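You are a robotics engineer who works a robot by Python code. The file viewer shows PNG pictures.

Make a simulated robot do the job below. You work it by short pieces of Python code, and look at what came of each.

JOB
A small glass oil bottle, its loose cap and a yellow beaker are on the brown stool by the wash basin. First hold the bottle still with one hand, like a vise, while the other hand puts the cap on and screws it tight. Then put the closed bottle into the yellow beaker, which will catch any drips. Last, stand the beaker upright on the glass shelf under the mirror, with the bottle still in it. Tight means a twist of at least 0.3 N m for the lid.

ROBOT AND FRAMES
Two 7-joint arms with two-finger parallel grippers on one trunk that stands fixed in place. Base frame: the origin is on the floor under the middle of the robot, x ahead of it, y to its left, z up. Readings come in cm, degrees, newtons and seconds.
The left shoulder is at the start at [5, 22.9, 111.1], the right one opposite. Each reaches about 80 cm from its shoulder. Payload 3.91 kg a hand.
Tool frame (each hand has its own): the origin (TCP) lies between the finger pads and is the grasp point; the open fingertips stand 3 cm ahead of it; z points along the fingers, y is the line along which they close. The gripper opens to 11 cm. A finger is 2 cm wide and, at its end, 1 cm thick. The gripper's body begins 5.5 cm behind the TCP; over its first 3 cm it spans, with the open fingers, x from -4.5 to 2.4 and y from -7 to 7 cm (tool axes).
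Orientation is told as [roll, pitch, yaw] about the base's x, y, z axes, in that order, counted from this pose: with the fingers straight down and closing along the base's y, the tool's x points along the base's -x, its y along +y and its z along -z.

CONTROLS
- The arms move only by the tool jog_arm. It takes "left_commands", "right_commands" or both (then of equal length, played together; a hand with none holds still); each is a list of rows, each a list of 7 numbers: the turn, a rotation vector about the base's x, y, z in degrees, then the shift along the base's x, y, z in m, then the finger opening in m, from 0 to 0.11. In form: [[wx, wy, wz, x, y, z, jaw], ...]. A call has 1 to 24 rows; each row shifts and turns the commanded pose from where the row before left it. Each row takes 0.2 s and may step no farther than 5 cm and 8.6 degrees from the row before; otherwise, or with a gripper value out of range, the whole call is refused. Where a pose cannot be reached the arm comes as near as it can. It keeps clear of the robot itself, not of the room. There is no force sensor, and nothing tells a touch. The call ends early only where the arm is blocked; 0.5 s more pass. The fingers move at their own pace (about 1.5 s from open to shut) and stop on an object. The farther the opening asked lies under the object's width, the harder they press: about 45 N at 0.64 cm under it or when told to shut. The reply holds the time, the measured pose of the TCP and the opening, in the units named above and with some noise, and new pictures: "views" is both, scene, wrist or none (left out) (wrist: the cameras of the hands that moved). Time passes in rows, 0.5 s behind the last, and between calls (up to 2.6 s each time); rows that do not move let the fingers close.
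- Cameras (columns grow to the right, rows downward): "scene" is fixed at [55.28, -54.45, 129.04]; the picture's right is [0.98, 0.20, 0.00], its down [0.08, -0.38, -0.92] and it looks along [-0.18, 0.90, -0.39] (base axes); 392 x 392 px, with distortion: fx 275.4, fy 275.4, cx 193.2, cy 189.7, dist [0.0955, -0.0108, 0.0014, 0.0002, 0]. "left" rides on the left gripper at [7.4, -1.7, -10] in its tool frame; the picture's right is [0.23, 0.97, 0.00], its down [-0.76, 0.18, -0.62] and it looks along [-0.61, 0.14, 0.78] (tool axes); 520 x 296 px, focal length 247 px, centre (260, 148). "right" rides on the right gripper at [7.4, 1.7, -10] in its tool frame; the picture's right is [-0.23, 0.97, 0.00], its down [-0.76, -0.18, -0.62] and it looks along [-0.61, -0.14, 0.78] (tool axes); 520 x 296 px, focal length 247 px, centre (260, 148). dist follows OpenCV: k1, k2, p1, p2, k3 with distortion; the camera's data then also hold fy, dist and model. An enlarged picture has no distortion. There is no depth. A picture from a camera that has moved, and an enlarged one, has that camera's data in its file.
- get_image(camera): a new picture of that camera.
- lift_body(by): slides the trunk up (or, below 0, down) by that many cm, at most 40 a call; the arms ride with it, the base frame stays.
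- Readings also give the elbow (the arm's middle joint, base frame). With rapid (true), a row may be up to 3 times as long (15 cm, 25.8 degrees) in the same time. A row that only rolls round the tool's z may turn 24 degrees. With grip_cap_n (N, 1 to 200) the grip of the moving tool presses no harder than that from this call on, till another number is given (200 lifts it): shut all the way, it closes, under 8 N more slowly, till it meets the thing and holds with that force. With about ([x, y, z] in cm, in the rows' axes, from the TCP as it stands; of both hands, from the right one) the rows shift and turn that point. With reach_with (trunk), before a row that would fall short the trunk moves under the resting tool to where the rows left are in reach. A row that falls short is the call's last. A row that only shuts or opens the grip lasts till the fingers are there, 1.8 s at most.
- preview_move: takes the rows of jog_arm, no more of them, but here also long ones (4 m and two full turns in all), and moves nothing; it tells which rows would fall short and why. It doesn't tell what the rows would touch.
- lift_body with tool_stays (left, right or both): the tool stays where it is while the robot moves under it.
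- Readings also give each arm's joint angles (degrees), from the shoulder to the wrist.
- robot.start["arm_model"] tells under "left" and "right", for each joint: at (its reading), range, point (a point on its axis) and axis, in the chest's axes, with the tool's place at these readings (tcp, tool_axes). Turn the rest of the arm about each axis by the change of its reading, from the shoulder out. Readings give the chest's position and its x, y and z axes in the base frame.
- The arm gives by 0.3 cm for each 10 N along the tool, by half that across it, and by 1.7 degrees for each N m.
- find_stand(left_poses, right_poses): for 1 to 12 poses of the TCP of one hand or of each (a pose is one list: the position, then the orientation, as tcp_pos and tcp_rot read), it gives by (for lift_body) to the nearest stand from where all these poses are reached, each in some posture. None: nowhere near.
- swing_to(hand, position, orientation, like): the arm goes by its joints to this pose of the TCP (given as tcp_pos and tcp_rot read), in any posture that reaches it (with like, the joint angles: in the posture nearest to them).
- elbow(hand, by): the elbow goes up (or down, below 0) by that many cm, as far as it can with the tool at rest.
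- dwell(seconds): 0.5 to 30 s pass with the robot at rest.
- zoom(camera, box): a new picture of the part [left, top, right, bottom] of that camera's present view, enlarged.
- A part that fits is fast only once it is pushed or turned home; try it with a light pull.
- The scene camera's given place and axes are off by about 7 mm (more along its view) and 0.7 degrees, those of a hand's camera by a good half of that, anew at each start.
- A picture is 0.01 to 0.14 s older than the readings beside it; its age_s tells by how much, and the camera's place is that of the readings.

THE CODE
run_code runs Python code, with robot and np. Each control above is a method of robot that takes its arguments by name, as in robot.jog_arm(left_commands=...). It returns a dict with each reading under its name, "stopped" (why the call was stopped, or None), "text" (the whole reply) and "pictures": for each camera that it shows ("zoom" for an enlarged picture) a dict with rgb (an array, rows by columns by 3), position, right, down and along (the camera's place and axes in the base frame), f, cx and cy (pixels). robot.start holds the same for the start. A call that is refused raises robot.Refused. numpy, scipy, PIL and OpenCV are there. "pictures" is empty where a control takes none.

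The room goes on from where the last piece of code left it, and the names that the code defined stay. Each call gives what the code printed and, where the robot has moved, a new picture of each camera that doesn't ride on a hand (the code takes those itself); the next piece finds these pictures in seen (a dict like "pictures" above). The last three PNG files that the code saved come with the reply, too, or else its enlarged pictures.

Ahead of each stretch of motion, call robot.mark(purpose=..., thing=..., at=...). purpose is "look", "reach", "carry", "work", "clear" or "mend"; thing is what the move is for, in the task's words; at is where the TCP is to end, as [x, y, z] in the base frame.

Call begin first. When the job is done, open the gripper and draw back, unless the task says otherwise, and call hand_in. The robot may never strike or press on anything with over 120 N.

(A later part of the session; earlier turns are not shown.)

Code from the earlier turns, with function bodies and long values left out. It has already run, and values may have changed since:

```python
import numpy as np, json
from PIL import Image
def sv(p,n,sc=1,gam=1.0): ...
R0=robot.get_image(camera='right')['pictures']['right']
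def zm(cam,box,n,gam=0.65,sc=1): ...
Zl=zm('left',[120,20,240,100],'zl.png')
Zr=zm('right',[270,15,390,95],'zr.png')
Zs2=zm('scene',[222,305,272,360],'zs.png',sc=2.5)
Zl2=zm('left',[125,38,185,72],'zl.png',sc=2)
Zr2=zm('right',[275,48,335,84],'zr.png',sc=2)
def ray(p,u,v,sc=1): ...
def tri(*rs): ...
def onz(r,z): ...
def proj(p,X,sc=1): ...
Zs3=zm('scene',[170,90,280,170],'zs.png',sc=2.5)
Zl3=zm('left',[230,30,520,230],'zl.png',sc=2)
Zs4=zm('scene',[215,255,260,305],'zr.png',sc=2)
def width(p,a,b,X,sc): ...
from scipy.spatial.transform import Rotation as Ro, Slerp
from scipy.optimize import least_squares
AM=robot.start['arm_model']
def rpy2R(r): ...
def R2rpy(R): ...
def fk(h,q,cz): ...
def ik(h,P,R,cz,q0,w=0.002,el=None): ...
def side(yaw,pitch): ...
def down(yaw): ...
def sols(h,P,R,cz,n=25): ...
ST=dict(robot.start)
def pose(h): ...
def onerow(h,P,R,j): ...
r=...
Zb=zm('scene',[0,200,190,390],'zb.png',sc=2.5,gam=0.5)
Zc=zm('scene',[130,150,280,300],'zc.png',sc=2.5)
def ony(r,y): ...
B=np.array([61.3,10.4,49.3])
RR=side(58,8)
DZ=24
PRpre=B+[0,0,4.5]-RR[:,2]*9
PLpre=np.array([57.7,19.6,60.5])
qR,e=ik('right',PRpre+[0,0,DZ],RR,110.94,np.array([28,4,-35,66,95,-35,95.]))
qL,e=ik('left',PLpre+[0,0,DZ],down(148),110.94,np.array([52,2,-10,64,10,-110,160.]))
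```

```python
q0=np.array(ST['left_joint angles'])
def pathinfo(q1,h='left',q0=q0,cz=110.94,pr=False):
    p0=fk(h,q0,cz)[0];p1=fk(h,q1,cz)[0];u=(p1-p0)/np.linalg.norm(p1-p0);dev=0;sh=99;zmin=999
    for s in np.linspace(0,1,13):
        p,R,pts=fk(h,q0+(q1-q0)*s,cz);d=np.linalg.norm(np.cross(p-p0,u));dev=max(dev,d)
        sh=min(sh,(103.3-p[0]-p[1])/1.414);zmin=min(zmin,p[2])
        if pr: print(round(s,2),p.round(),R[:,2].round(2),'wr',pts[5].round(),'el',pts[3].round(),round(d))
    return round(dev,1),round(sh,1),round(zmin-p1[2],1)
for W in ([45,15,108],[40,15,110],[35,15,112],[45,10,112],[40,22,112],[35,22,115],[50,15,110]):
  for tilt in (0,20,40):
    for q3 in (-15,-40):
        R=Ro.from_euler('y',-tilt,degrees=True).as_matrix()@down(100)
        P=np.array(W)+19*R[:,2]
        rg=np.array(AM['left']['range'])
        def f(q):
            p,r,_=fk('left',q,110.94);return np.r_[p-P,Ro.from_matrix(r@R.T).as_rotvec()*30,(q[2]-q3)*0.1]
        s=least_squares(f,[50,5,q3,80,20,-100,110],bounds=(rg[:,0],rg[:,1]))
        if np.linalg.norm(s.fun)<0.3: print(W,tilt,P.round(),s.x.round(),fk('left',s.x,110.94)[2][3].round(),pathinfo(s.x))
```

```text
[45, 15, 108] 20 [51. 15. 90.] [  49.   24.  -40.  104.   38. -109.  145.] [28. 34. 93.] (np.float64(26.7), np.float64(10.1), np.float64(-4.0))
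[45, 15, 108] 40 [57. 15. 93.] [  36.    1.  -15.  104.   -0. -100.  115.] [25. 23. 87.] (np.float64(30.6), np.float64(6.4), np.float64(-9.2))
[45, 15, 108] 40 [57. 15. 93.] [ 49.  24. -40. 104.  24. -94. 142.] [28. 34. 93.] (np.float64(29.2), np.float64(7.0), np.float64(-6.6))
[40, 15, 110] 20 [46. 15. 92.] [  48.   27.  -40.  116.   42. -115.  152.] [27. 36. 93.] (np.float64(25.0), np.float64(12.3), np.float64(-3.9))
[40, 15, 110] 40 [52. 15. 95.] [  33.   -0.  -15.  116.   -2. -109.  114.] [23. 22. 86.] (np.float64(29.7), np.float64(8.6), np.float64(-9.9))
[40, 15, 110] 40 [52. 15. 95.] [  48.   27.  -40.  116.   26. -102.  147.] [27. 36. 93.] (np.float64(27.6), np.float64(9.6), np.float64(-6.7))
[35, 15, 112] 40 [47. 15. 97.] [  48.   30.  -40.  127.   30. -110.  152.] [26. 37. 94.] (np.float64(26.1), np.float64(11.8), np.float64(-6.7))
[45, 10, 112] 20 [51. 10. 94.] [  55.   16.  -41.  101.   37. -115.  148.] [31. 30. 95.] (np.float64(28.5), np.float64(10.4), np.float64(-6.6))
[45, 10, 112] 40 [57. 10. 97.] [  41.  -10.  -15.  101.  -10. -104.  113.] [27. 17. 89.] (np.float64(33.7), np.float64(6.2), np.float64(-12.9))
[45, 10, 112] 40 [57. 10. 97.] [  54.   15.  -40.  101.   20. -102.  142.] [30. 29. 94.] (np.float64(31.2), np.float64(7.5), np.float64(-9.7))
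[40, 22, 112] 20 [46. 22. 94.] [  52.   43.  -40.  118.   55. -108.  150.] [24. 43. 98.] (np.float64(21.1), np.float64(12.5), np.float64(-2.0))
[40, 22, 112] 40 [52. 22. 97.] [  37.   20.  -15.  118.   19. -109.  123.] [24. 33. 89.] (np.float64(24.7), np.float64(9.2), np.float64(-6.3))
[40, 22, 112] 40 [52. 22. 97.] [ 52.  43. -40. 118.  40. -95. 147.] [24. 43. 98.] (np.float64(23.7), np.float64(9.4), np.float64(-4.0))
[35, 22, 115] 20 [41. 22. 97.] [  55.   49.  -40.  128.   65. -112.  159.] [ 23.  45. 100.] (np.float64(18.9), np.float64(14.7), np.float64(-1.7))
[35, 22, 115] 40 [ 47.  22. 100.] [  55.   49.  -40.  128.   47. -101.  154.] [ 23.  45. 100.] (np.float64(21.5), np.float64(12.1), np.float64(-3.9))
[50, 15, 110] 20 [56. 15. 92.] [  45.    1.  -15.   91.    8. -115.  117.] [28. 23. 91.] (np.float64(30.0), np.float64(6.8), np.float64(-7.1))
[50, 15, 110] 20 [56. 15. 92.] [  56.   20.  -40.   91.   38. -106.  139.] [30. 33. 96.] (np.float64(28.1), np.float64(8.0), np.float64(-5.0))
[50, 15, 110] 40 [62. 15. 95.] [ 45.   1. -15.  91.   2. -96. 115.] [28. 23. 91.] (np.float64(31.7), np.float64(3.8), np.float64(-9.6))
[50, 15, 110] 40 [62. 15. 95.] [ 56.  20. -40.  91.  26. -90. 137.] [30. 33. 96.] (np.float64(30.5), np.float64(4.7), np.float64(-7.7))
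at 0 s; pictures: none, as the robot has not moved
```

```python
def simjog(h,q,cz,P,R,n=12,pr=False):
    p0,r0,_=fk(h,q,cz);rv=Ro.from_matrix(R@r0.T).as_rotvec();e=0
    for s in np.linspace(0,1,n+1)[1:]:
        q,e=ik(h,p0+(P-p0)*s,Ro.from_rotvec(rv*s).as_matrix()@r0,cz,q,w=0.003)
        if pr: print(q.round(),fk(h,q,cz)[2][3].round(),round(e,2))
    return q,e
rg=np.array(AM['left']['range'])
for W in ([35,25,108],[35,30,110],[30,25,110],[38,30,106],[32,20,108],[38,25,104]):
  for tilt in (20,35):
    for q3 in (-5,-20):
        R=Ro.from_euler('y',-tilt,degrees=True).as_matrix()@down(110)
        P=np.array(W)+19*R[:,2]
        def f(q):
            p,r,_=fk('left',q,110.94);return np.r_[p-P,Ro.from_matrix(r@R.T).as_rotvec()*30,(q[2]-q3)*0.1]
        s=least_squares(f,[50,5,q3,80,20,-100,110],bounds=(rg[:,0],rg[:,1]))
        if np.linalg.norm(s.fun)<0.3:
            qe,e=simjog('left',s.x,110.94,PLpre+[0,0,DZ],down(148))
            print(W,tilt,P.round(),s.x.round(),[float(v) for v in pathinfo(s.x)],'->',qe.round(),fk('left',qe,110.94)[2][3].round())
```

```text
[35, 25, 108] 20 [41. 25. 90.] [  28.   40.  -20.  128.   45. -113.  151.] [18.8, 13.4, -1.1] -> [  55.   14.  -31.   66.   35. -110.  170.] [31. 29. 95.]
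[35, 25, 108] 35 [46. 25. 92.] [  22.   18.   -5.  128.   18. -112.  126.] [21.2, 11.1, -3.7] -> [  52.    9.  -21.   66.   24. -113.  165.] [30. 27. 93.]
[35, 25, 108] 35 [46. 25. 92.] [  28.   40.  -20.  128.   35. -102.  148.] [20.5, 11.4, -2.5] -> [  53.   12.  -27.   66.   30. -112.  168.] [31. 28. 94.]
[35, 30, 110] 20 [41. 30. 92.] [  24.   43.   -8.  127.   49. -115.  143.] [15.8, 13.4, -0.6] -> [  55.   14.  -32.   66.   36. -110.  171.] [31. 30. 95.]
[35, 30, 110] 20 [41. 30. 92.] [  30.   57.  -20.  127.   59. -103.  152.] [15.5, 13.3, -0.2] -> [  56.   16.  -34.   66.   39. -109.  172.] [31. 30. 95.]
[35, 30, 110] 35 [46. 30. 94.] [  24.   38.   -5.  127.   37. -106.  136.] [17.4, 11.4, -1.8] -> [  52.   10.  -23.   66.   26. -113.  166.] [30. 27. 94.]
[35, 30, 110] 35 [46. 30. 94.] [ 30.  57. -20. 127.  49. -92. 151.] [17.1, 11.1, -0.9] -> [  56.   16.  -34.   66.   39. -109.  172.] [31. 30. 95.]
[30, 25, 110] 20 [36. 25. 92.] [  27.   49.  -20.  139.   55. -114.  162.] [16.5, 15.2, -0.8] -> [  56.   16.  -34.   66.   39. -109.  172.] [31. 30. 95.]
[30, 25, 110] 35 [41. 25. 94.] [  27.   49.  -20.  139.   43. -104.  158.] [18.4, 13.5, -2.1] -> [  55.   15.  -32.   66.   37. -110.  171.] [31. 30. 95.]
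[38, 30, 106] 20 [44. 30. 88.] [  21.   31.   -5.  120.   35. -114.  131.] [17.8, 11.4, -0.7] -> [  53.   11.  -24.   66.   28. -112.  167.] [30. 28. 94.]
[38, 30, 106] 20 [44. 30. 88.] [  27.   49.  -20.  120.   50. -101.  145.] [17.3, 11.5, -0.2] -> [  55.   15.  -32.   66.   37. -110.  171.] [31. 30. 95.]
[38, 30, 106] 35 [49. 30. 90.] [  21.   31.   -5.  120.   29. -100.  129.] [18.9, 9.4, -1.6] -> [  51.    6.  -16.   66.   17. -114.  161.] [30. 25. 93.]
[38, 30, 106] 35 [49. 30. 90.] [ 27.  49. -20. 120.  41. -89. 145.] [18.8, 9.1, -0.9] -> [  55.   14.  -31.   66.   35. -110.  170.] [31. 29. 95.]
[32, 20, 108] 35 [43. 20. 92.] [  25.   25.  -20.  134.   21. -114.  144.] [23.4, 12.5, -4.9] -> [  53.   11.  -25.   66.   29. -112.  167.] [30. 28. 94.]
[38, 25, 104] 20 [44. 25. 86.] [  25.   35.  -20.  120.   37. -108.  144.] [20.4, 11.5, -1.1] -> [  53.   11.  -24.   66.   27. -112.  167.] [30. 28. 94.]
[38, 25, 104] 35 [49. 25. 88.] [  20.   15.   -5.  120.   13. -103.  122.] [22.3, 9.3, -3.3] -> [  51.    5.  -14.   66.   15. -115.  160.] [30. 25. 93.]
[38, 25, 104] 35 [49. 25. 88.] [ 25.  35. -20. 120.  28. -95. 142.] [22.0, 9.5, -2.3] -> [  52.    9.  -22.   66.   25. -113.  165.] [30. 27. 94.]
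at 0 s; pictures: none, as the robot has not moved
```

```python
def upd(r,show=True):
    for k,v in r.items():
        if k not in('pictures','text'): ST[k]=v
    if show: print(r['text'])
    return r
R=Ro.from_euler('y',-35,degrees=True).as_matrix()@down(110)
P=np.array([35,30,110])+19*R[:,2]
robot.mark(purpose='reach',thing='cap',at=[57.7,19.6,52.6])
r=upd(robot.swing_to(hand='left',position=P.round(2).tolist(),orientation=R2rpy(R).round(2).tolist(),like=[24,38,-5,127,37,-106,136]))
print(P,R2rpy(R))
qe,e=simjog('right',np.array(ST['right_joint angles']),110.94,PRpre+[0,0,DZ],RR,pr=True)
```

```text
t: 3.6
left_tcp_pos: [45.99, 30.06, 94.54]
left_tcp_rot: [-33.1, 11.4, 106.6]
left_finger_gap: 11.02
left_joint angles: [36.7, 63.9, -30.4, 126.7, 52.6, -85.4, 155.9]
left_elbow: [15.21, 50.2, 100.34]
right_tcp_pos: [28.49, 4.1, 135.67]
right_tcp_rot: [0.3, -0.2, 0.0]
right_finger_gap: 11.03
right_joint angles: [162.5, -4.8, -111.8, 52.6, 163.9, -115.2, 60.4]
right_elbow: [14.93, -18.48, 140.32]
trunk travel left (down, up): [-33.1, 17.2]
chest position: [0.03, 0.04, 110.94]
chest axes: [[1.0, 0.0, 0.0], [0.0, 1.0, 0.0], [0.0, 0.0, 1.0]]
[45.89795229 30.         94.43611116] [-33.34411098  11.31335417 106.60178977]
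[ 158.    3. -111.   67.  164. -101.   70.] [ 17. -23. 139.] 0.0
[ 153.    9. -112.   78.  164.  -88.   77.] [ 20. -26. 138.] 0.0
[ 149.   14. -115.   87.  164.  -75.   82.] [ 21. -29. 137.] 0.0
[ 144.   19. -118.   94.  164.  -62.   85.] [ 23. -31. 135.] 0.0
[ 138.   22. -121.   99.  164.  -49.   87.] [ 25. -33. 132.] 0.0
[ 130.   25. -123.  102.  164.  -37.   87.] [ 28. -35. 129.] 0.0
[ 120.   28. -123.  103.  164.  -26.   86.] [ 30. -36. 124.] 0.0
[ 107.   31. -119.  102.  164.  -18.   84.] [ 31. -38. 118.] 0.0
[  92.   33. -112.   98.  164.  -12.   81.] [ 32. -38. 111.] 0.0
[  75.   33. -100.   92.  164.   -9.   76.] [ 31. -38. 104.] 0.0
[ 57.  30. -85.  83. 164.  -9.  70.] [ 29. -37.  96.] 0.0
[ 43.  22. -70.  72. 164. -13.  63.] [ 26. -33.  90.] 0.0
at 4 s; pictures: scene
```

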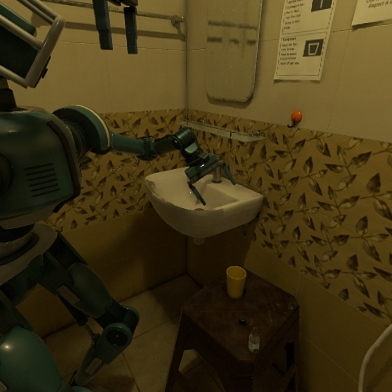

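```python
CMD={'left':[P.copy(),R.copy(),0.11],'right':[*pose('right'),0.11]}
def ease(n,k=0.3):
    t=(np.arange(n)+0.5)/n;v=np.minimum(1,np.minimum(t,1-t)/k+0.15);return np.cumsum(v)/v.sum()
def line(h,P,R=None,j=None,n=10,via=None,k=0.3):
    p0,r0,j0=CMD[h];P=np.array(P,float);R=r0 if R is None else R;j=j0 if j is None else j
    rv=Ro.from_matrix(R@r0.T).as_rotvec();out=[]
    ctl=[p0]+[np.array(v,float) for v in (via or [])]+[P]
    for s in ease(n,k):
        c=list(ctl)
        while len(c)>1: c=[a+(b-a)*s for a,b in zip(c[:-1],c[1:])]
        out.append((c[0],Ro.from_rotvec(rv*s).as_matrix()@r0,j))
    return out
def rows(h,seq):
    p,r,_=CMD[h];out=[]
    for P,R,j in seq:
        out.append([*map(float,Ro.from_matrix(R@r.T).as_rotvec(degrees=True)),*map(float,(P-p)/100),float(j)]);p,r=P,R
    return out
def go(left=None,right=None,preview=False,**kw):
    a={}
    if left: a['left_commands']=rows('left',left)
    if right: a['right_commands']=rows('right',right)
    if preview:
        for k,v in a.items(): v=np.array(v);print(k,'max turn',np.linalg.norm(v[:,:3],axis=1).max().round(1),'max step',np.linalg.norm(v[:,3:6],axis=1).max().round(3))
        t=robot.preview_move(**a)['text'];print(t);return t
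    r=upd(robot.jog_arm(**a,**kw))
    for h,s in (('left',left),('right',right)):
        if s:
            CMD[h]=[s[-1][0].copy(),s[-1][1].copy(),s[-1][2]]
            p,R=pose(h);print(h,'err',(p-CMD[h][0]).round(2),Ro.from_matrix(R@CMD[h][1].T).as_rotvec(degrees=True).round(2))
    return r
sl=line('left',PLpre+[0,0,DZ],down(148),0.05,n=20,via=[[54,18,94]])
sr=line('right',PRpre+[0,0,DZ],RR,0.07,n=20,via=[[48,-6,115]],k=0.2)
t=go(sl,sr,preview=True)
```

```text
left_commands max turn 3.3 max step 0.015
right_commands max turn 8.0 max step 0.042
every row is in reach
at 4 s; pictures: scene
```

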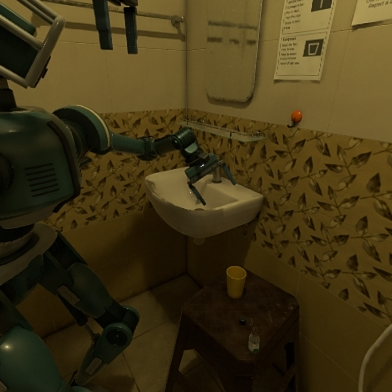

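```python
robot.mark(purpose='reach',thing='oil bottle and cap',at=[60.8,9.6,52.4])
r=go(sl,sr,views='wrist')
L1=r['pictures']['left'];R1=r['pictures']['right']
sv(L1,'l.png',2,0.7);sv(R1,'r.png',2,0.7)
```

```text
t: 7.9
left_tcp_pos: [57.6, 19.49, 84.44]
left_tcp_rot: [-0.1, 0.2, 148.0]
left_finger_gap: 5.06
left_joint angles: [55.4, 16.1, -35.0, 66.6, 39.3, -108.4, 172.5]
left_elbow: [31.01, 30.6, 95.21]
right_tcp_pos: [56.46, 2.58, 78.86]
right_tcp_rot: [1.2, 82.2, -120.8]
right_finger_gap: 7.04
right_joint angles: [37.1, 20.3, -59.7, 72.0, 137.8, -15.7, 81.7]
right_elbow: [23.75, -32.04, 87.63]
left joints allow a turn about the tool's z of: [350.0, -40.0]
right joints allow a turn about the tool's z of: [110.0, -270.0]
trunk travel left (down, up): [-33.1, 17.2]
chest position: [0.03, 0.04, 110.94]
chest axes: [[1.0, 0.0, 0.0], [0.0, 1.0, 0.0], [0.0, 0.0, 1.0]]
left err [-0.1  -0.11 -0.06] [-0.02 -0.22  0.  ]
right err [-0.12 -0.26 -0.19] [ 0.08 -0.24  0.01]
at 8 s; pictures: scene, l.png, r.png
```

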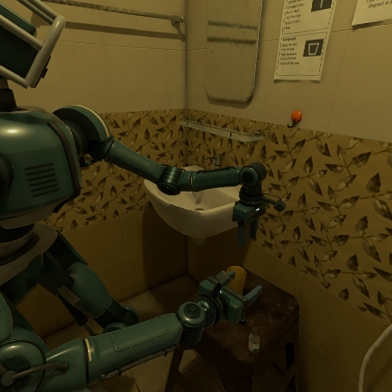

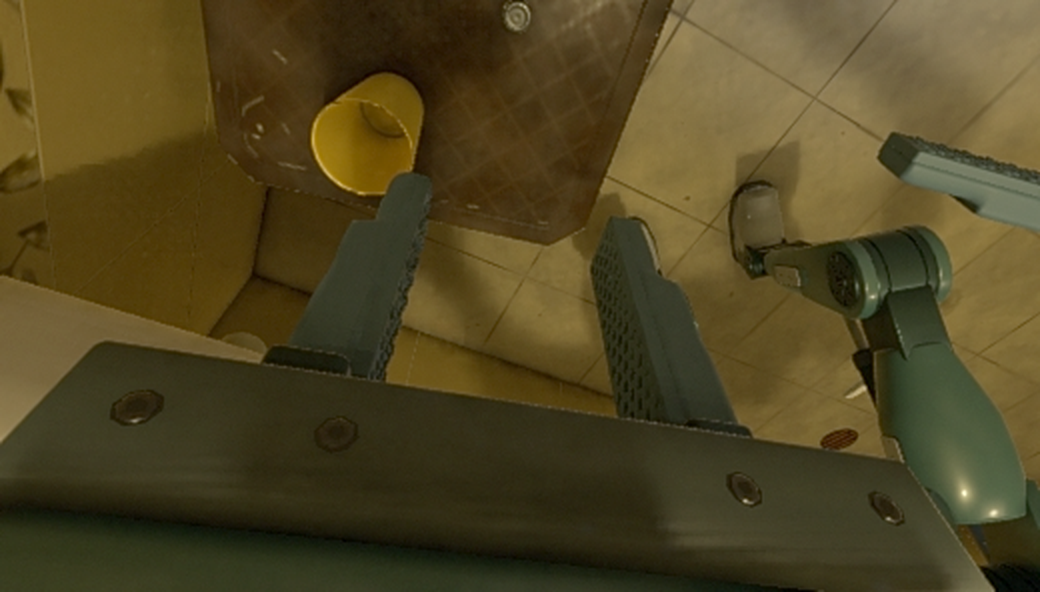

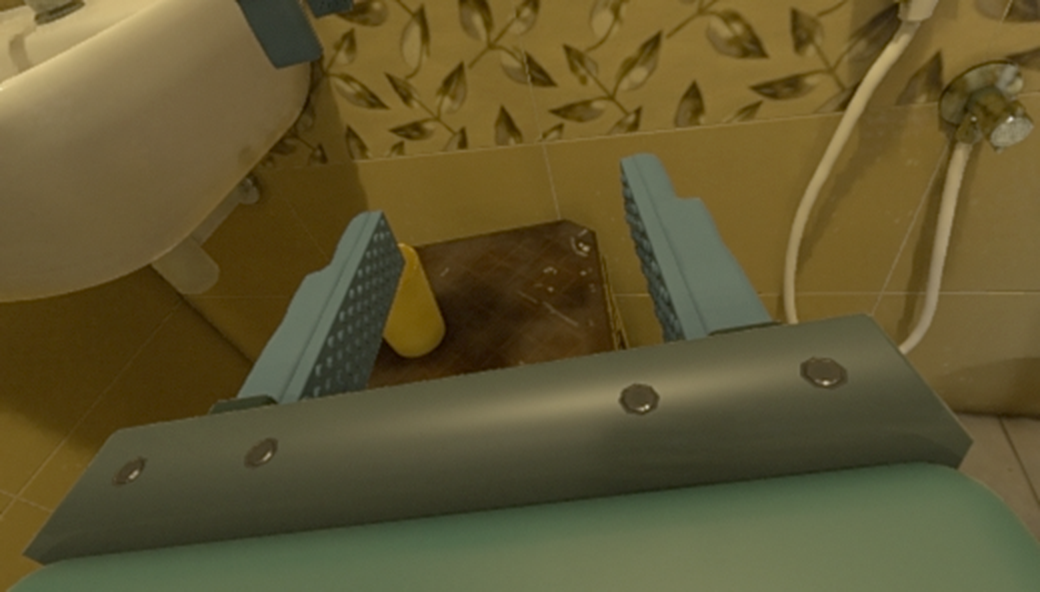

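```python
robot.mark(purpose='reach',thing='cap',at=[57.7,19.6,60.5])
r=upd(robot.elbow(hand='left',by=-2.2))
```

```text
t: 8.8
left_tcp_pos: [57.8, 19.56, 84.46]
left_tcp_rot: [0.2, 0.2, 147.8]
left_finger_gap: 5.06
left_joint angles: [52.3, 10.0, -23.3, 66.0, 26.6, -112.4, 165.9]
left_elbow: [30.42, 27.32, 93.45]
right_tcp_pos: [56.37, 2.66, 79.06]
right_tcp_rot: [1.9, 82.2, -120.1]
right_finger_gap: 7.04
right_joint angles: [37.3, 20.4, -59.9, 72.1, 137.8, -15.5, 81.9]
right_elbow: [23.82, -31.9, 87.88]
trunk travel left (down, up): [-33.1, 17.2]
chest position: [0.02, 0.04, 110.93]
chest axes: [[1.0, 0.0, 0.0002], [0.0, 1.0, 0.0], [-0.0002, 0.0, 1.0]]
at 9 s; pictures: scene
```

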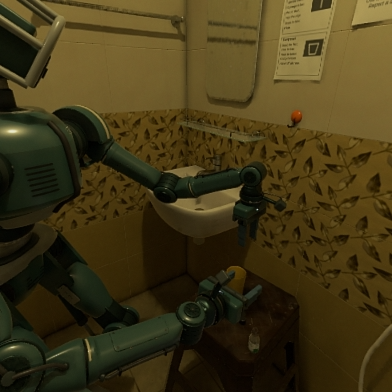

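```python
robot.mark(purpose='reach',thing='oil bottle and cap',at=[57.7,19.6,60.5])
r=upd(robot.lift_body(by=-24))
dz=ST['chest position'][2]-110.94
for h in CMD: CMD[h][0][2]+=dz
L2=robot.get_image(camera='left')['pictures']['left'];R2=robot.get_image(camera='right')['pictures']['right']
sv(L2,'l.png',2,0.7);sv(R2,'r.png',2,0.7)
print(proj(L2,[57.7,19.6,51.1],2),proj(R2,[61.3,10.4,57.3],2),proj(R2,[61.3,10.4,49.3],2),proj(R2,[57.7,19.6,51.1],2))
```

```text
t: 12.4
left_tcp_pos: [57.71, 19.52, 60.61]
left_tcp_rot: [0.1, 0.1, 147.8]
left_finger_gap: 5.06
left_joint angles: [52.1, 9.9, -23.1, 66.3, 26.3, -112.5, 165.9]
left_elbow: [30.38, 27.37, 69.72]
right_tcp_pos: [56.34, 2.67, 55.02]
right_tcp_rot: [1.8, 82.3, -120.3]
right_finger_gap: 7.04
right_joint angles: [37.3, 20.4, -59.9, 72.1, 137.9, -15.5, 81.7]
right_elbow: [23.91, -32.06, 64.25]
trunk travel left (down, up): [-9.1, 41.2]
chest position: [-0.0, -0.04, 87.09]
chest axes: [[1.0, 0.0, -0.0001], [0.0, 1.0, 0.0], [0.0001, 0.0, 1.0]]
[517.31430042 143.03725845] [497.93526316  49.75048598] [542.10820236 227.29428454] [385.28001246 162.24906602]
at 12 s; pictures: scene, l.png, r.png
```

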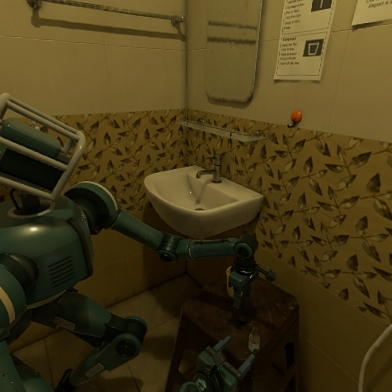

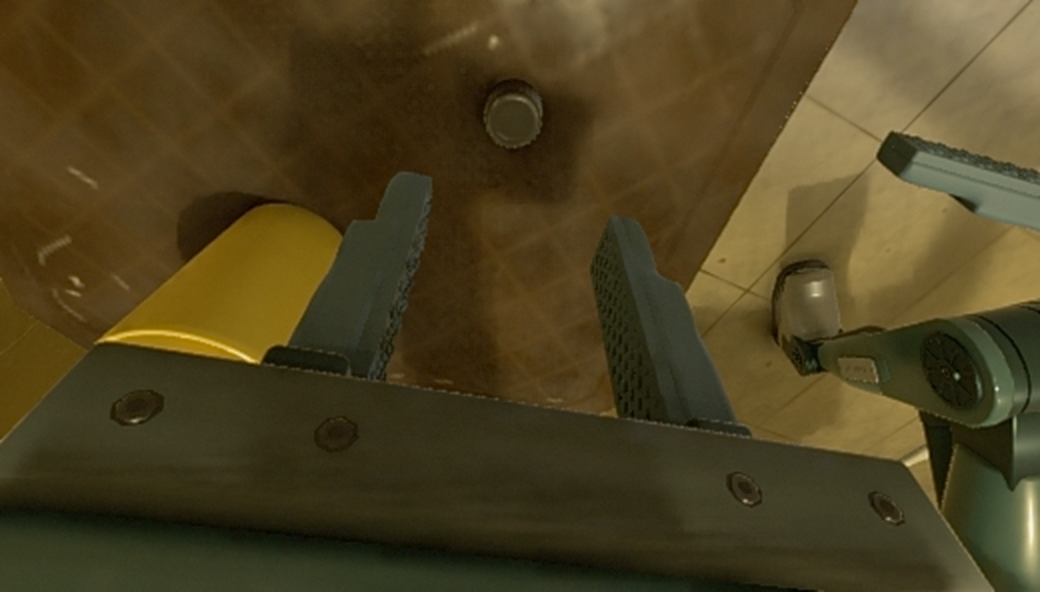

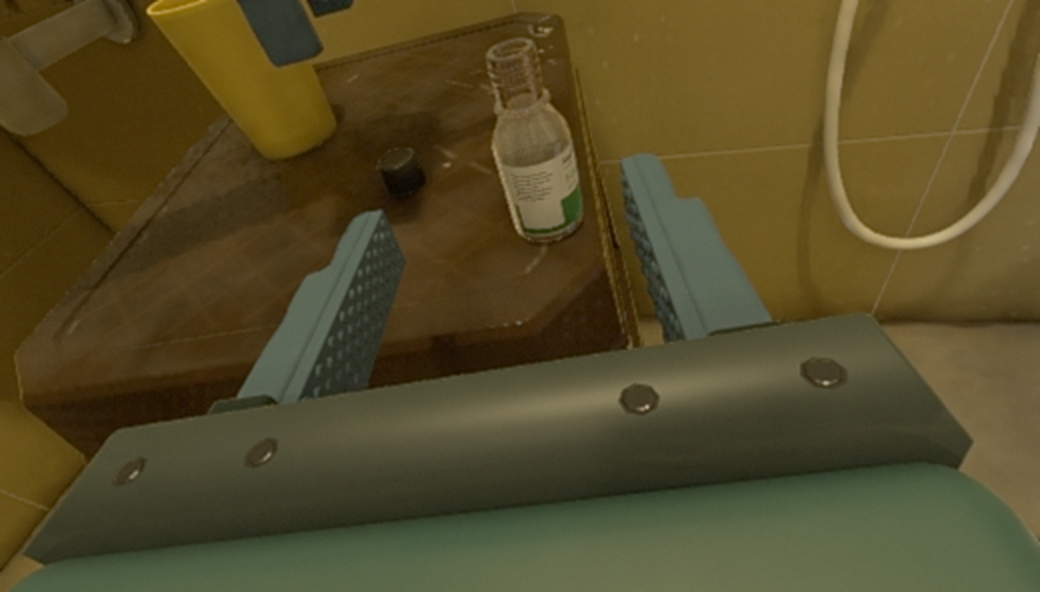

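```python
print(robot.get_image(camera='left')['text'])
POSE2={h:pose(h) for h in CMD}
Zl5=zm('left',[180,10,340,150],'zl.png',sc=2.5)
Zr5=zm('right',[160,10,350,140],'zr.png',sc=2.5)
Zs5=zm('scene',[215,295,285,375],'zs.png',sc=2.5)
for p in (L2,Zl5,R2,Zr5): print(p['position'],p['along'])
```

```text
taken
zl.png (296, 520, 3) 522.3 260.0 291.8
zr.png (296, 520, 3) 562.5 271.4 314.2
zs.png (392, 392, 3) 1434.3 -92.2 -535.2
[64.86 17.04 70.63] [-0.5896  0.2009 -0.7823]
[64.86 17.04 70.63] [-0.5896  0.2009 -0.7823]
[53.14 -5.78 63.52] [ 0.2482  0.6611 -0.7081]
[53.14 -5.78 63.52] [ 0.2482  0.6611 -0.7081]
at 12 s; pictures: zl.png, zr.png, zs.png
```

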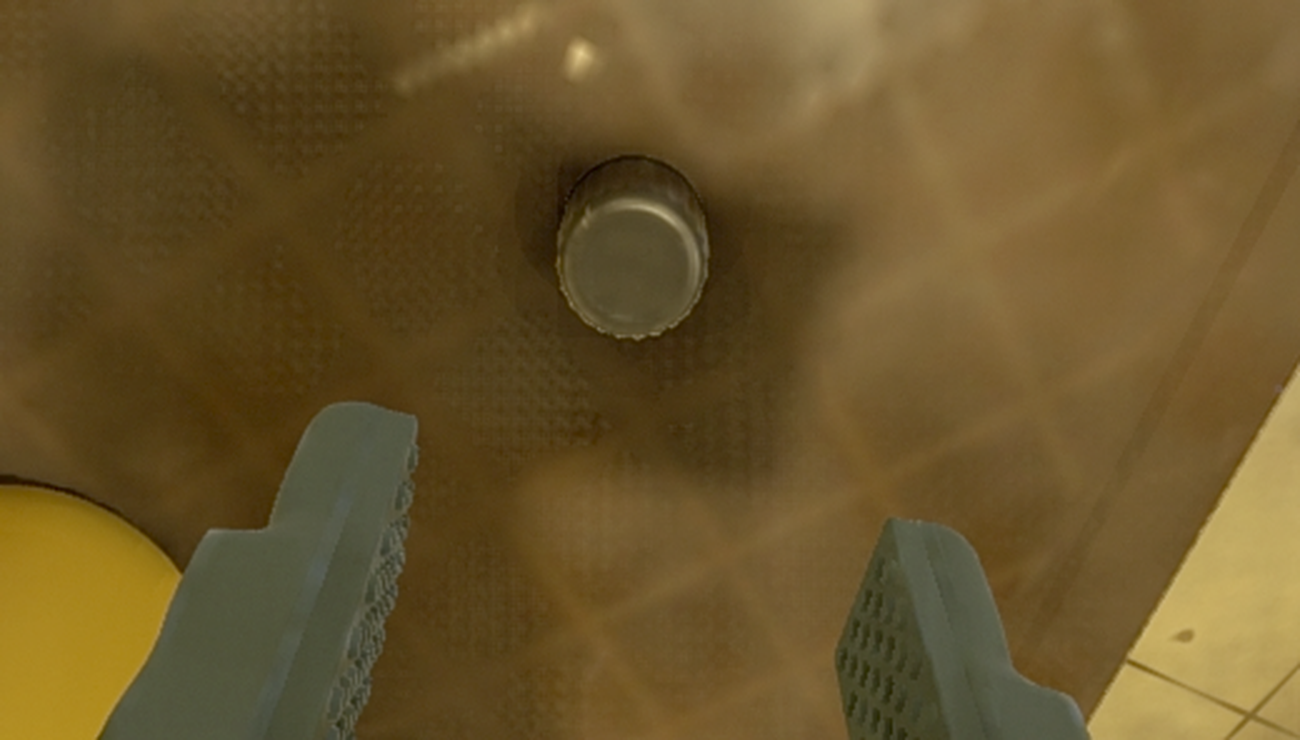

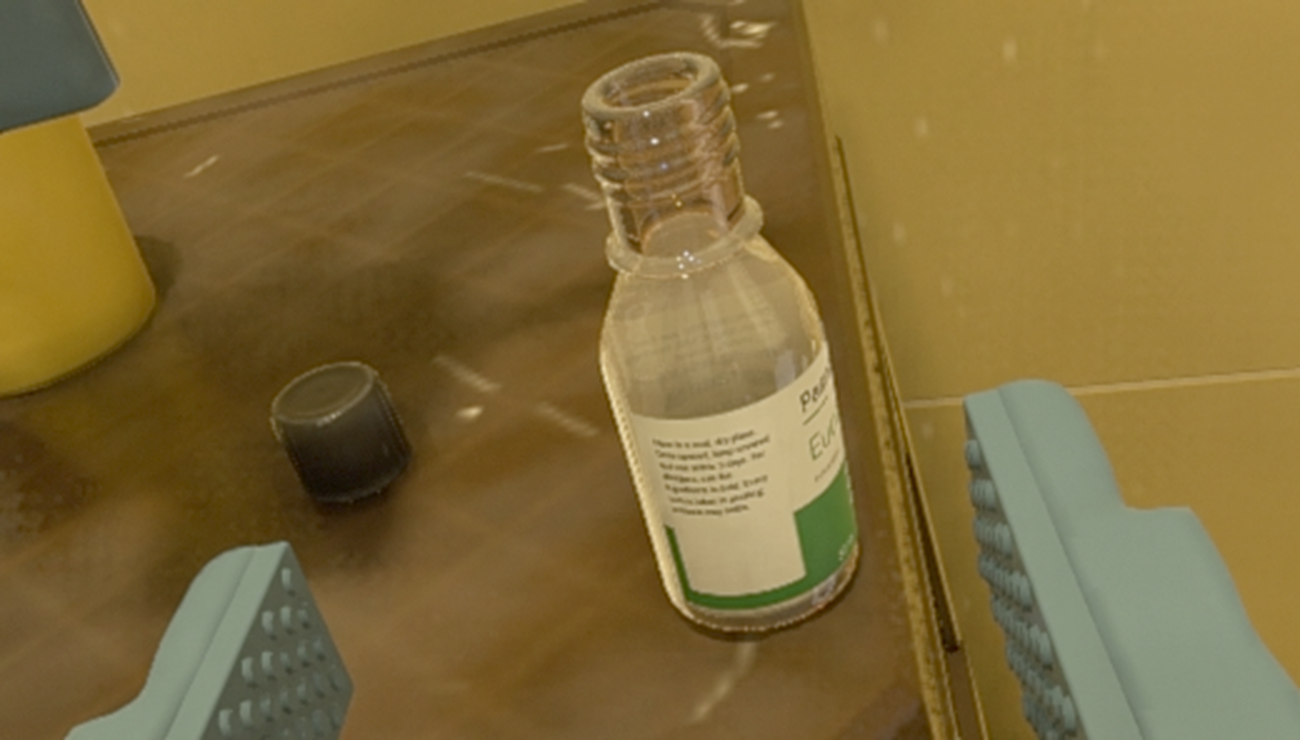

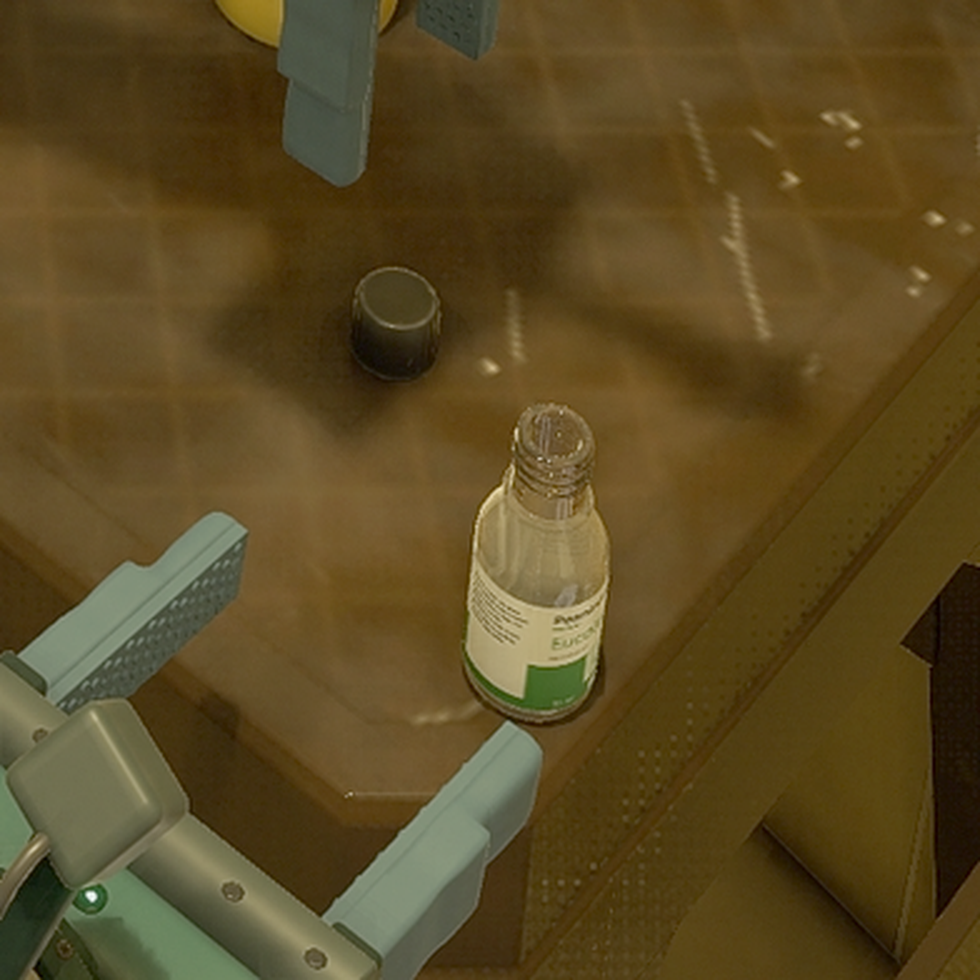

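```python
def corr(p,c):
    A=np.column_stack([p['right'],p['down'],p['along']])
    q=dict(p);q['position']=p['position']+A@c[:3];A2=A@Ro.from_rotvec(c[3:],degrees=True).as_matrix()
    q['right'],q['down'],q['along']=A2.T;return q
OBS=[('cap','s',Zs2,410,248,2.5),('cap','l',Zl2,743,259,2),('cap','r',Zr2,688,173,2),('cap','l',Zl5,632,268,2.5),('cap','r',Zr5,326,393,2.5),('cap','s',Zs5,396,297,2.5),('cap','l',L1,516,17,2),
('bt','s',Zs2,638,443,2.5),('bt','l',Zl2,151,437,2),('bt','r',Zr2,346,510,2),('bt','r',Zr5,652,84,2.5),('bt','s',Zs5,555,433,2.5),
('sp','s',Zs2,544,347,2.5),('sp','l',Zl2,764,354,2),('sp','r',Zr2,684,255,2),('sp','l',Zl5,580,59,2.5),('sp','r',Zr5,469,413,2.5),('sp','s',Zs5,489,367,2.5),
('bk','s',Zs4,374,277,2),('bk','l',Zl,343,148,1),('bk','r',Zr,362,124,1),
('shelf','s',Zs3,672,588,2.5),('shelf','l',Zl3,229,412,2),('post','s',Zs3,542,543,2.5),('post','l',Zl3,365,362,2),('tap','s',Zs3,427,706,2.5),('tap','l',Zl3,593,214,2),
('basin','s',Zc,871,300,2.5),('basin','l',Zl3,297,317,2),('basin','r',R0,935,172,2)]
PL2,PR2=POSE2['left'],POSE2['right']
FOBS=[('l',Zl5,416,417,2.5,PL2,1,-1,5.06),('l',Zl5,890,518,2.5,PL2,1,1,5.06),('l',Zl5,835,655,2.5,PL2,-1,1,5.06),
('r',Zr5,288,542,2.5,PR2,1,-1,7.04),('r',Zr5,353,688,2.5,PR2,-1,-1,7.04),('r',Zr5,964,397,2.5,PR2,1,1,7.04),
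('s',Zs5,247,531,2.5,PR2,1,-1,7.04),('s',Zs5,240,567,2.5,PR2,-1,-1,7.04),('s',Zs5,507,721,2.5,PR2,1,1,7.04),('s',Zs5,475,59,2.5,PL2,1,-1,5.06)]
CAL={};PT={}
def bundle(pr=True):
    names=sorted({o[0] for o in OBS})
    x0=np.r_[np.zeros(21),np.concatenate([tri(*[ray(o[2],*o[3:6]) for o in OBS if o[0]==n])[0] for n in names])]
    def un(x): return {'s':x[:6],'l':x[6:12],'r':x[12:18]},x[18:21],{n:x[21+3*i:24+3*i] for i,n in enumerate(names)}
    def res(p,u,v,sc,X):
        D=np.linalg.norm(X-p['position']);e=(proj(p,X,sc)-[u,v])/sc/p['f']*D
        return e,np.sqrt(0.06**2+(0.0015*D)**2+(0.8*D/p['f'])**2)
    def f(x,pr=False):
        C,g,Pt=un(x);e=[C['s'][:3]/0.5,C['s'][3:]/0.5,C['l'][:3]/0.25,C['l'][3:]/0.3,C['r'][:3]/0.25,C['r'][3:]/0.3,g/0.08]
        for n,c,p,u,v,sc in OBS:
            a,s=res(corr(p,C[c]),u,v,sc,Pt[n]);e.append(a/s)
            if pr: print(n,c,a.round(2),end='; ')
        for c,p,u,v,sc,(P,R),sx,sy,gap in FOBS:
            a,s=res(corr(p,C[c]),u,v,sc,P+R@[sx*(1+g[0]),sy*(gap/2+g[1]),3+g[2]]);e.append(a/s)
            if pr: print('f',c,a.round(2),end='; ')
        return np.concatenate(e)
    s=least_squares(f,x0);f(s.x,pr);C,g,Pt=un(s.x);CAL.update(C);PT.update(Pt)
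    print('\ncost',s.cost,'finger',g.round(2));print({k:v.round(2).tolist() for k,v in C.items()});print({k:v.round(2).tolist() for k,v in Pt.items()})
bundle()
```

```text
cap s [ 0.05 -0.09]; cap l [-0.03 -0.01]; cap r [0.01 0.02]; cap l [-0.03 -0.01]; cap r [-0.02  0.04]; cap s [ 0.07 -0.04]; cap l [ 0.19 -0.  ]; bt s [ 0.02 -0.03]; bt l [-0.03  0.01]; bt r [0.   0.06]; bt r [-0.    0.02]; bt s [-0.02 -0.04]; sp s [ 0.02 -0.1 ]; sp l [-0.03 -0.02]; sp r [-0.08 -0.05]; sp l [-0.01  0.02]; sp r [0.05 0.02]; sp s [ 0.02 -0.11]; bk s [-0.09 -0.05]; bk l [0.08 0.08]; bk r [-0.14 -0.01]; shelf s [ 0.03 -0.02]; shelf l [ 0.   -0.02]; post s [ 0.06 -0.05]; post l [-0.   -0.03]; tap s [-0.05  0.03]; tap l [0.   0.02]; basin s [0.06 0.08]; basin l [-0.1  -0.08]; basin r [0.29 0.06]; f l [0.04 0.02]; f l [-0.02  0.  ]; f l [ 0.   -0.03]; f r [-0.02  0.  ]; f r [-0.01 -0.05]; f r [ 0.06 -0.01]; f s [-0.  -0.1]; f s [-0.09  0.62]; f s [-0.02 -0.11]; f s [-0.01 -0.01]; 
cost 17.819146749094813 finger [-0.07  0.06  0.03]
{'s': [0.12, 0.17, -0.56, -0.08, 0.3, -0.11], 'l': [0.11, -0.1, 0.28, 0.04, -0.15, 0.04], 'r': [0.39, 0.08, -0.1, -0.51, -0.15, -0.14]}
{'basin': [63.86, 56.11, 81.38], 'bk': [55.14, 32.7, 58.64], 'bt': [62.0, 10.24, 56.82], 'cap': [58.42, 19.48, 50.6], 'post': [48.86, 55.66, 106.08], 'shelf': [54.72, 48.9, 105.83], 'sp': [61.0, 19.39, 48.78], 'tap': [42.31, 70.95, 93.98]}
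at 12 s; pictures: none, as the robot has not moved
```

```python
from PIL import ImageDraw
def over(p,c,pts,n,sc=2.5,gam=0.65,lines=()):
    a=(255*(p['rgb']/255.)**gam).astype(np.uint8);im=Image.fromarray(a);im=im.resize((int(im.width*sc),int(im.height*sc)),Image.LANCZOS)
    d=ImageDraw.Draw(im);q=corr(p,CAL[c])
    for X in pts:
        u,v=proj(q,X,sc);d.ellipse([u-2.5,v-2.5,u+2.5,v+2.5],fill=(255,0,0))
    for L in lines: d.line([tuple(proj(q,X,sc)) for X in L],fill=(0,255,255))
    im.save(n)
def circ(C,r,R=np.eye(3)): return [np.array(C)+R@[r*np.cos(a),r*np.sin(a),0] for a in np.linspace(0,2*np.pi,49)]
def tips(PR,gap): return [PR[0]+PR[1]@[sx,sy*gap/2,3] for sx in(-1,1) for sy in(-1,1)]
Zs6=robot.zoom(camera='scene',box=[215,320,270,375])['pictures']['zoom']
bt=PT['bt'];cp=PT['cap']
ln=[circ(bt,0.85),circ([bt[0],bt[1],48.8],1.6),circ([bt[0],bt[1],53],1.6),circ(cp,1.1),circ([cp[0],cp[1],48.8],1.1)]
over(Zs6,'s',tips(PR2,7.04),'zs.png',lines=ln)
over(Zr5,'r',tips(PR2,7.04)+tips(PL2,5.06),'zr.png',lines=ln)
over(Zl5,'l',tips(PL2,5.06),'zl.png',lines=ln)
```

```text
at 12 s; pictures: zs.png, zr.png, zl.png
```

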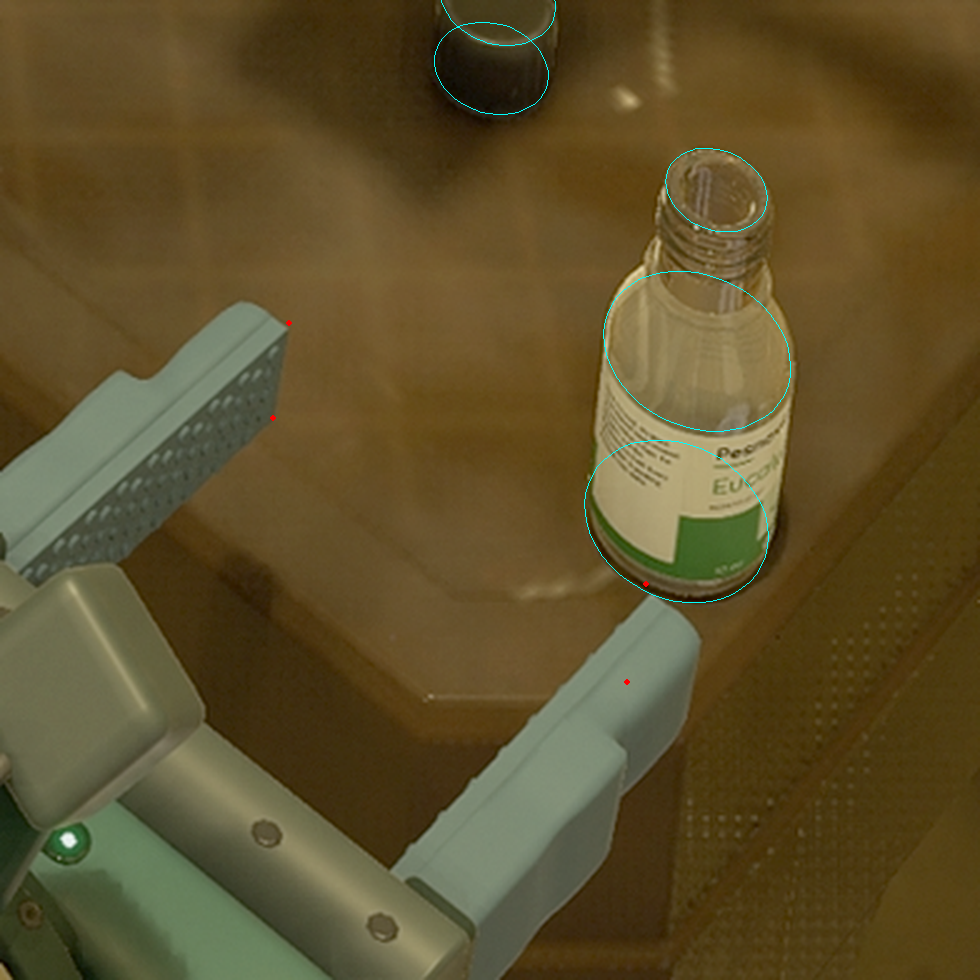

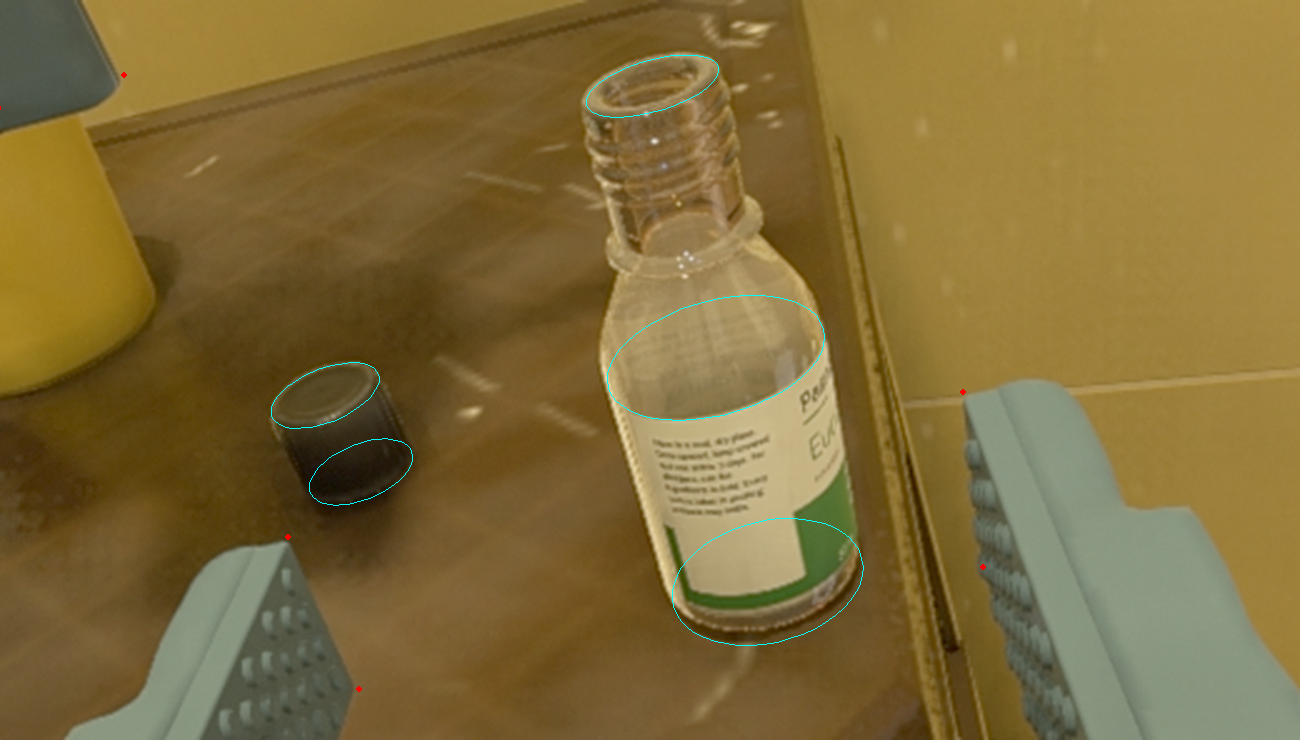

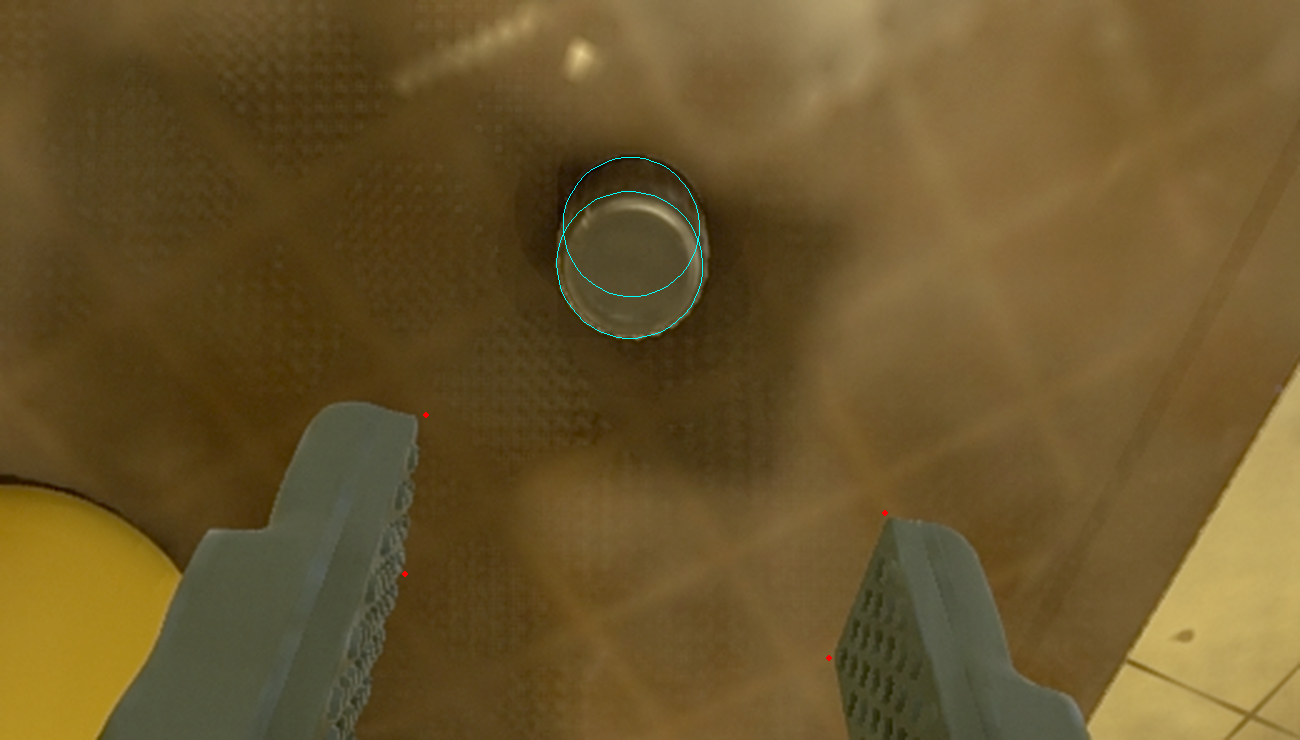

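```python
FOBS[6:9]=[('s',Zs6,287,329,2.5,PR2,1,-1,7.04),('s',Zs6,273,418,2.5,PR2,-1,-1,7.04),('s',Zs6,652,594,2.5,PR2,1,1,7.04)]
bundle()
bt=PT['bt'];cp=PT['cap'];ZS=PT['sp'][2]
print(CMD)
for h in CMD: print(h,pose(h)[0]-CMD[h][0])
```

```text
cap s [ 0.05 -0.04]; cap l [-0.04 -0.02]; cap r [0.02 0.02]; cap l [-0.04 -0.  ]; cap r [-0.02  0.02]; cap s [0.07 0.01]; cap l [ 0.17 -0.01]; bt s [0.03 0.02]; bt l [-0.02  0.01]; bt r [0.02 0.06]; bt r [-0.02  0.01]; bt s [-0.01  0.02]; sp s [ 0.03 -0.06]; sp l [-0.04 -0.03]; sp r [-0.07 -0.05]; sp l [-0.02  0.02]; sp r [0.04 0.01]; sp s [ 0.03 -0.06]; bk s [-0.11 -0.04]; bk l [0.08 0.08]; bk r [-0.13  0.01]; shelf s [ 0.03 -0.02]; shelf l [ 0.   -0.02]; post s [ 0.05 -0.04]; post l [-0.   -0.03]; tap s [-0.09  0.05]; tap l [0.   0.04]; basin s [0.05 0.06]; basin l [-0.08 -0.09]; basin r [0.24 0.09]; f l [0.06 0.  ]; f l [-0.02 -0.02]; f l [-0.01 -0.  ]; f r [-0.02 -0.  ]; f r [ 0.01 -0.01]; f r [ 0.05 -0.02]; f s [-0.02  0.02]; f s [-0.03  0.04]; f s [-0.05  0.02]; f s [0.01 0.03]; 
cost 8.726187115328203 finger [-0.04  0.05 -0.01]
{'s': [0.15, 0.13, -0.29, -0.11, 0.35, 0.0], 'l': [0.11, -0.09, 0.28, 0.03, -0.16, 0.09], 'r': [0.38, 0.09, -0.12, -0.5, -0.15, -0.12]}
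{'basin': [63.93, 56.15, 81.32], 'bk': [55.15, 32.71, 58.65], 'bt': [61.99, 10.26, 56.83], 'cap': [58.41, 19.49, 50.61], 'post': [48.99, 55.7, 105.97], 'shelf': [54.84, 48.9, 105.73], 'sp': [60.99, 19.4, 48.8], 'tap': [42.42, 71.06, 93.85]}
{'left': [array([57.7 , 19.6 , 60.65]), array([[ 8.48048096e-01, -5.29919264e-01,  1.06929669e-17],
       [-5.29919264e-01, -8.48048096e-01, -1.14106447e-16],
       [ 4.16831092e-17,  2.89781400e-17, -1.00000000e+00]]), 0.05], 'right': [array([56.57714086,  2.84184545, 55.20255791]), array([[ 7.37505073e-02,  8.48048096e-01,  5.24762126e-01],
       [ 1.18025483e-01, -5.29919264e-01,  8.39794950e-01],
       [ 9.90268069e-01, -1.57695570e-16, -1.39173101e-01]]), 0.07]}
left [ 0.01 -0.08 -0.04]
right [-0.23714086 -0.17184545 -0.18255791]
at 12 s; pictures: none, as the robot has not moved
```

```python
Sc=corr(Zs6,CAL['s'])
for uv in [(428,697),(590,697),(420,738),(100,470)]:
    X=onz(ray(Sc,*uv,2.5),48.6);print(X,(X-bt)[:2]@RR[:2,2]/np.linalg.norm(RR[:2,2]))
PRg=np.array([bt[0],bt[1],52.0])-RR[:,2]*1.0+[0.12,0.12,0.12]
PLg=np.array([cp[0],cp[1],52.15])
sl=line('left',PLg,down(148),0.042,n=9,via=[[cp[0],cp[1],58]])
sr=line('right',PRg,RR,0.055,n=9,via=[PRg-RR[:,2]*4])
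t=go(sl,sr,preview=True)
if 'every row' in t:
    robot.mark(purpose='reach',thing='oil bottle and cap',at=PRg.round(1).tolist())
    r=go(sl,sr,views='wrist')
    Zl7=robot.zoom(camera='left',box=[180,50,340,190])['pictures']['zoom']
    Zr7=robot.zoom(camera='right',box=[140,0,380,200])['pictures']['zoom']
    Zs7=robot.zoom(camera='scene',box=[215,300,285,370])['pictures']['zoom']
    over(Zs7,'s',tips(pose('right'),5.5),'zs.png',lines=ln);over(Zr7,'r',tips(pose('right'),5.5),'zr.png',lines=ln);over(Zl7,'l',tips(pose('left'),4.2),'zl.png',lines=ln)
```

```text
[57.83  6.24 48.6 ] -5.609846136805176
[60.55  6.78 48.6 ] -3.7105197661663896
[57.73  5.46 48.6 ] -6.324315578230511
[51.85  9.48 48.6 ] -6.03108750537292
left_commands max turn 0.0 max step 0.015
right_commands max turn 0.0 max step 0.013
every row is in reach
t: 14.4
left_tcp_pos: [58.44, 19.45, 51.93]
left_tcp_rot: [0.1, 0.1, 147.8]
left_finger_gap: 4.16
left_joint angles: [48.5, 7.9, -24.0, 55.4, 23.3, -99.2, 162.8]
left_elbow: [29.15, 26.25, 67.83]
right_tcp_pos: [61.46, 9.45, 52.11]
right_tcp_rot: [1.4, 82.2, -120.5]
right_finger_gap: 5.48
right_joint angles: [42.5, -2.2, -49.3, 37.8, 137.8, -27.8, 67.2]
right_elbow: [26.62, -20.42, 65.25]
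left joints allow a turn about the tool's z of: [350.0, -30.0]
right joints allow a turn about the tool's z of: [110.0, -250.0]
trunk travel left (down, up): [-9.1, 41.2]
chest position: [-0.0, -0.04, 87.08]
chest axes: [[1.0, 0.0, 0.0001], [0.0, 1.0, 0.0], [-0.0001, 0.0, 1.0]]
left err [ 0.03 -0.04 -0.22] [-0.14 -0.03 -0.2 ]
right err [-0.12 -0.09 -0.15] [ 0.07 -0.27  0.11]
at 14 s; pictures: scene, zs.png, zr.png, zl.png
```

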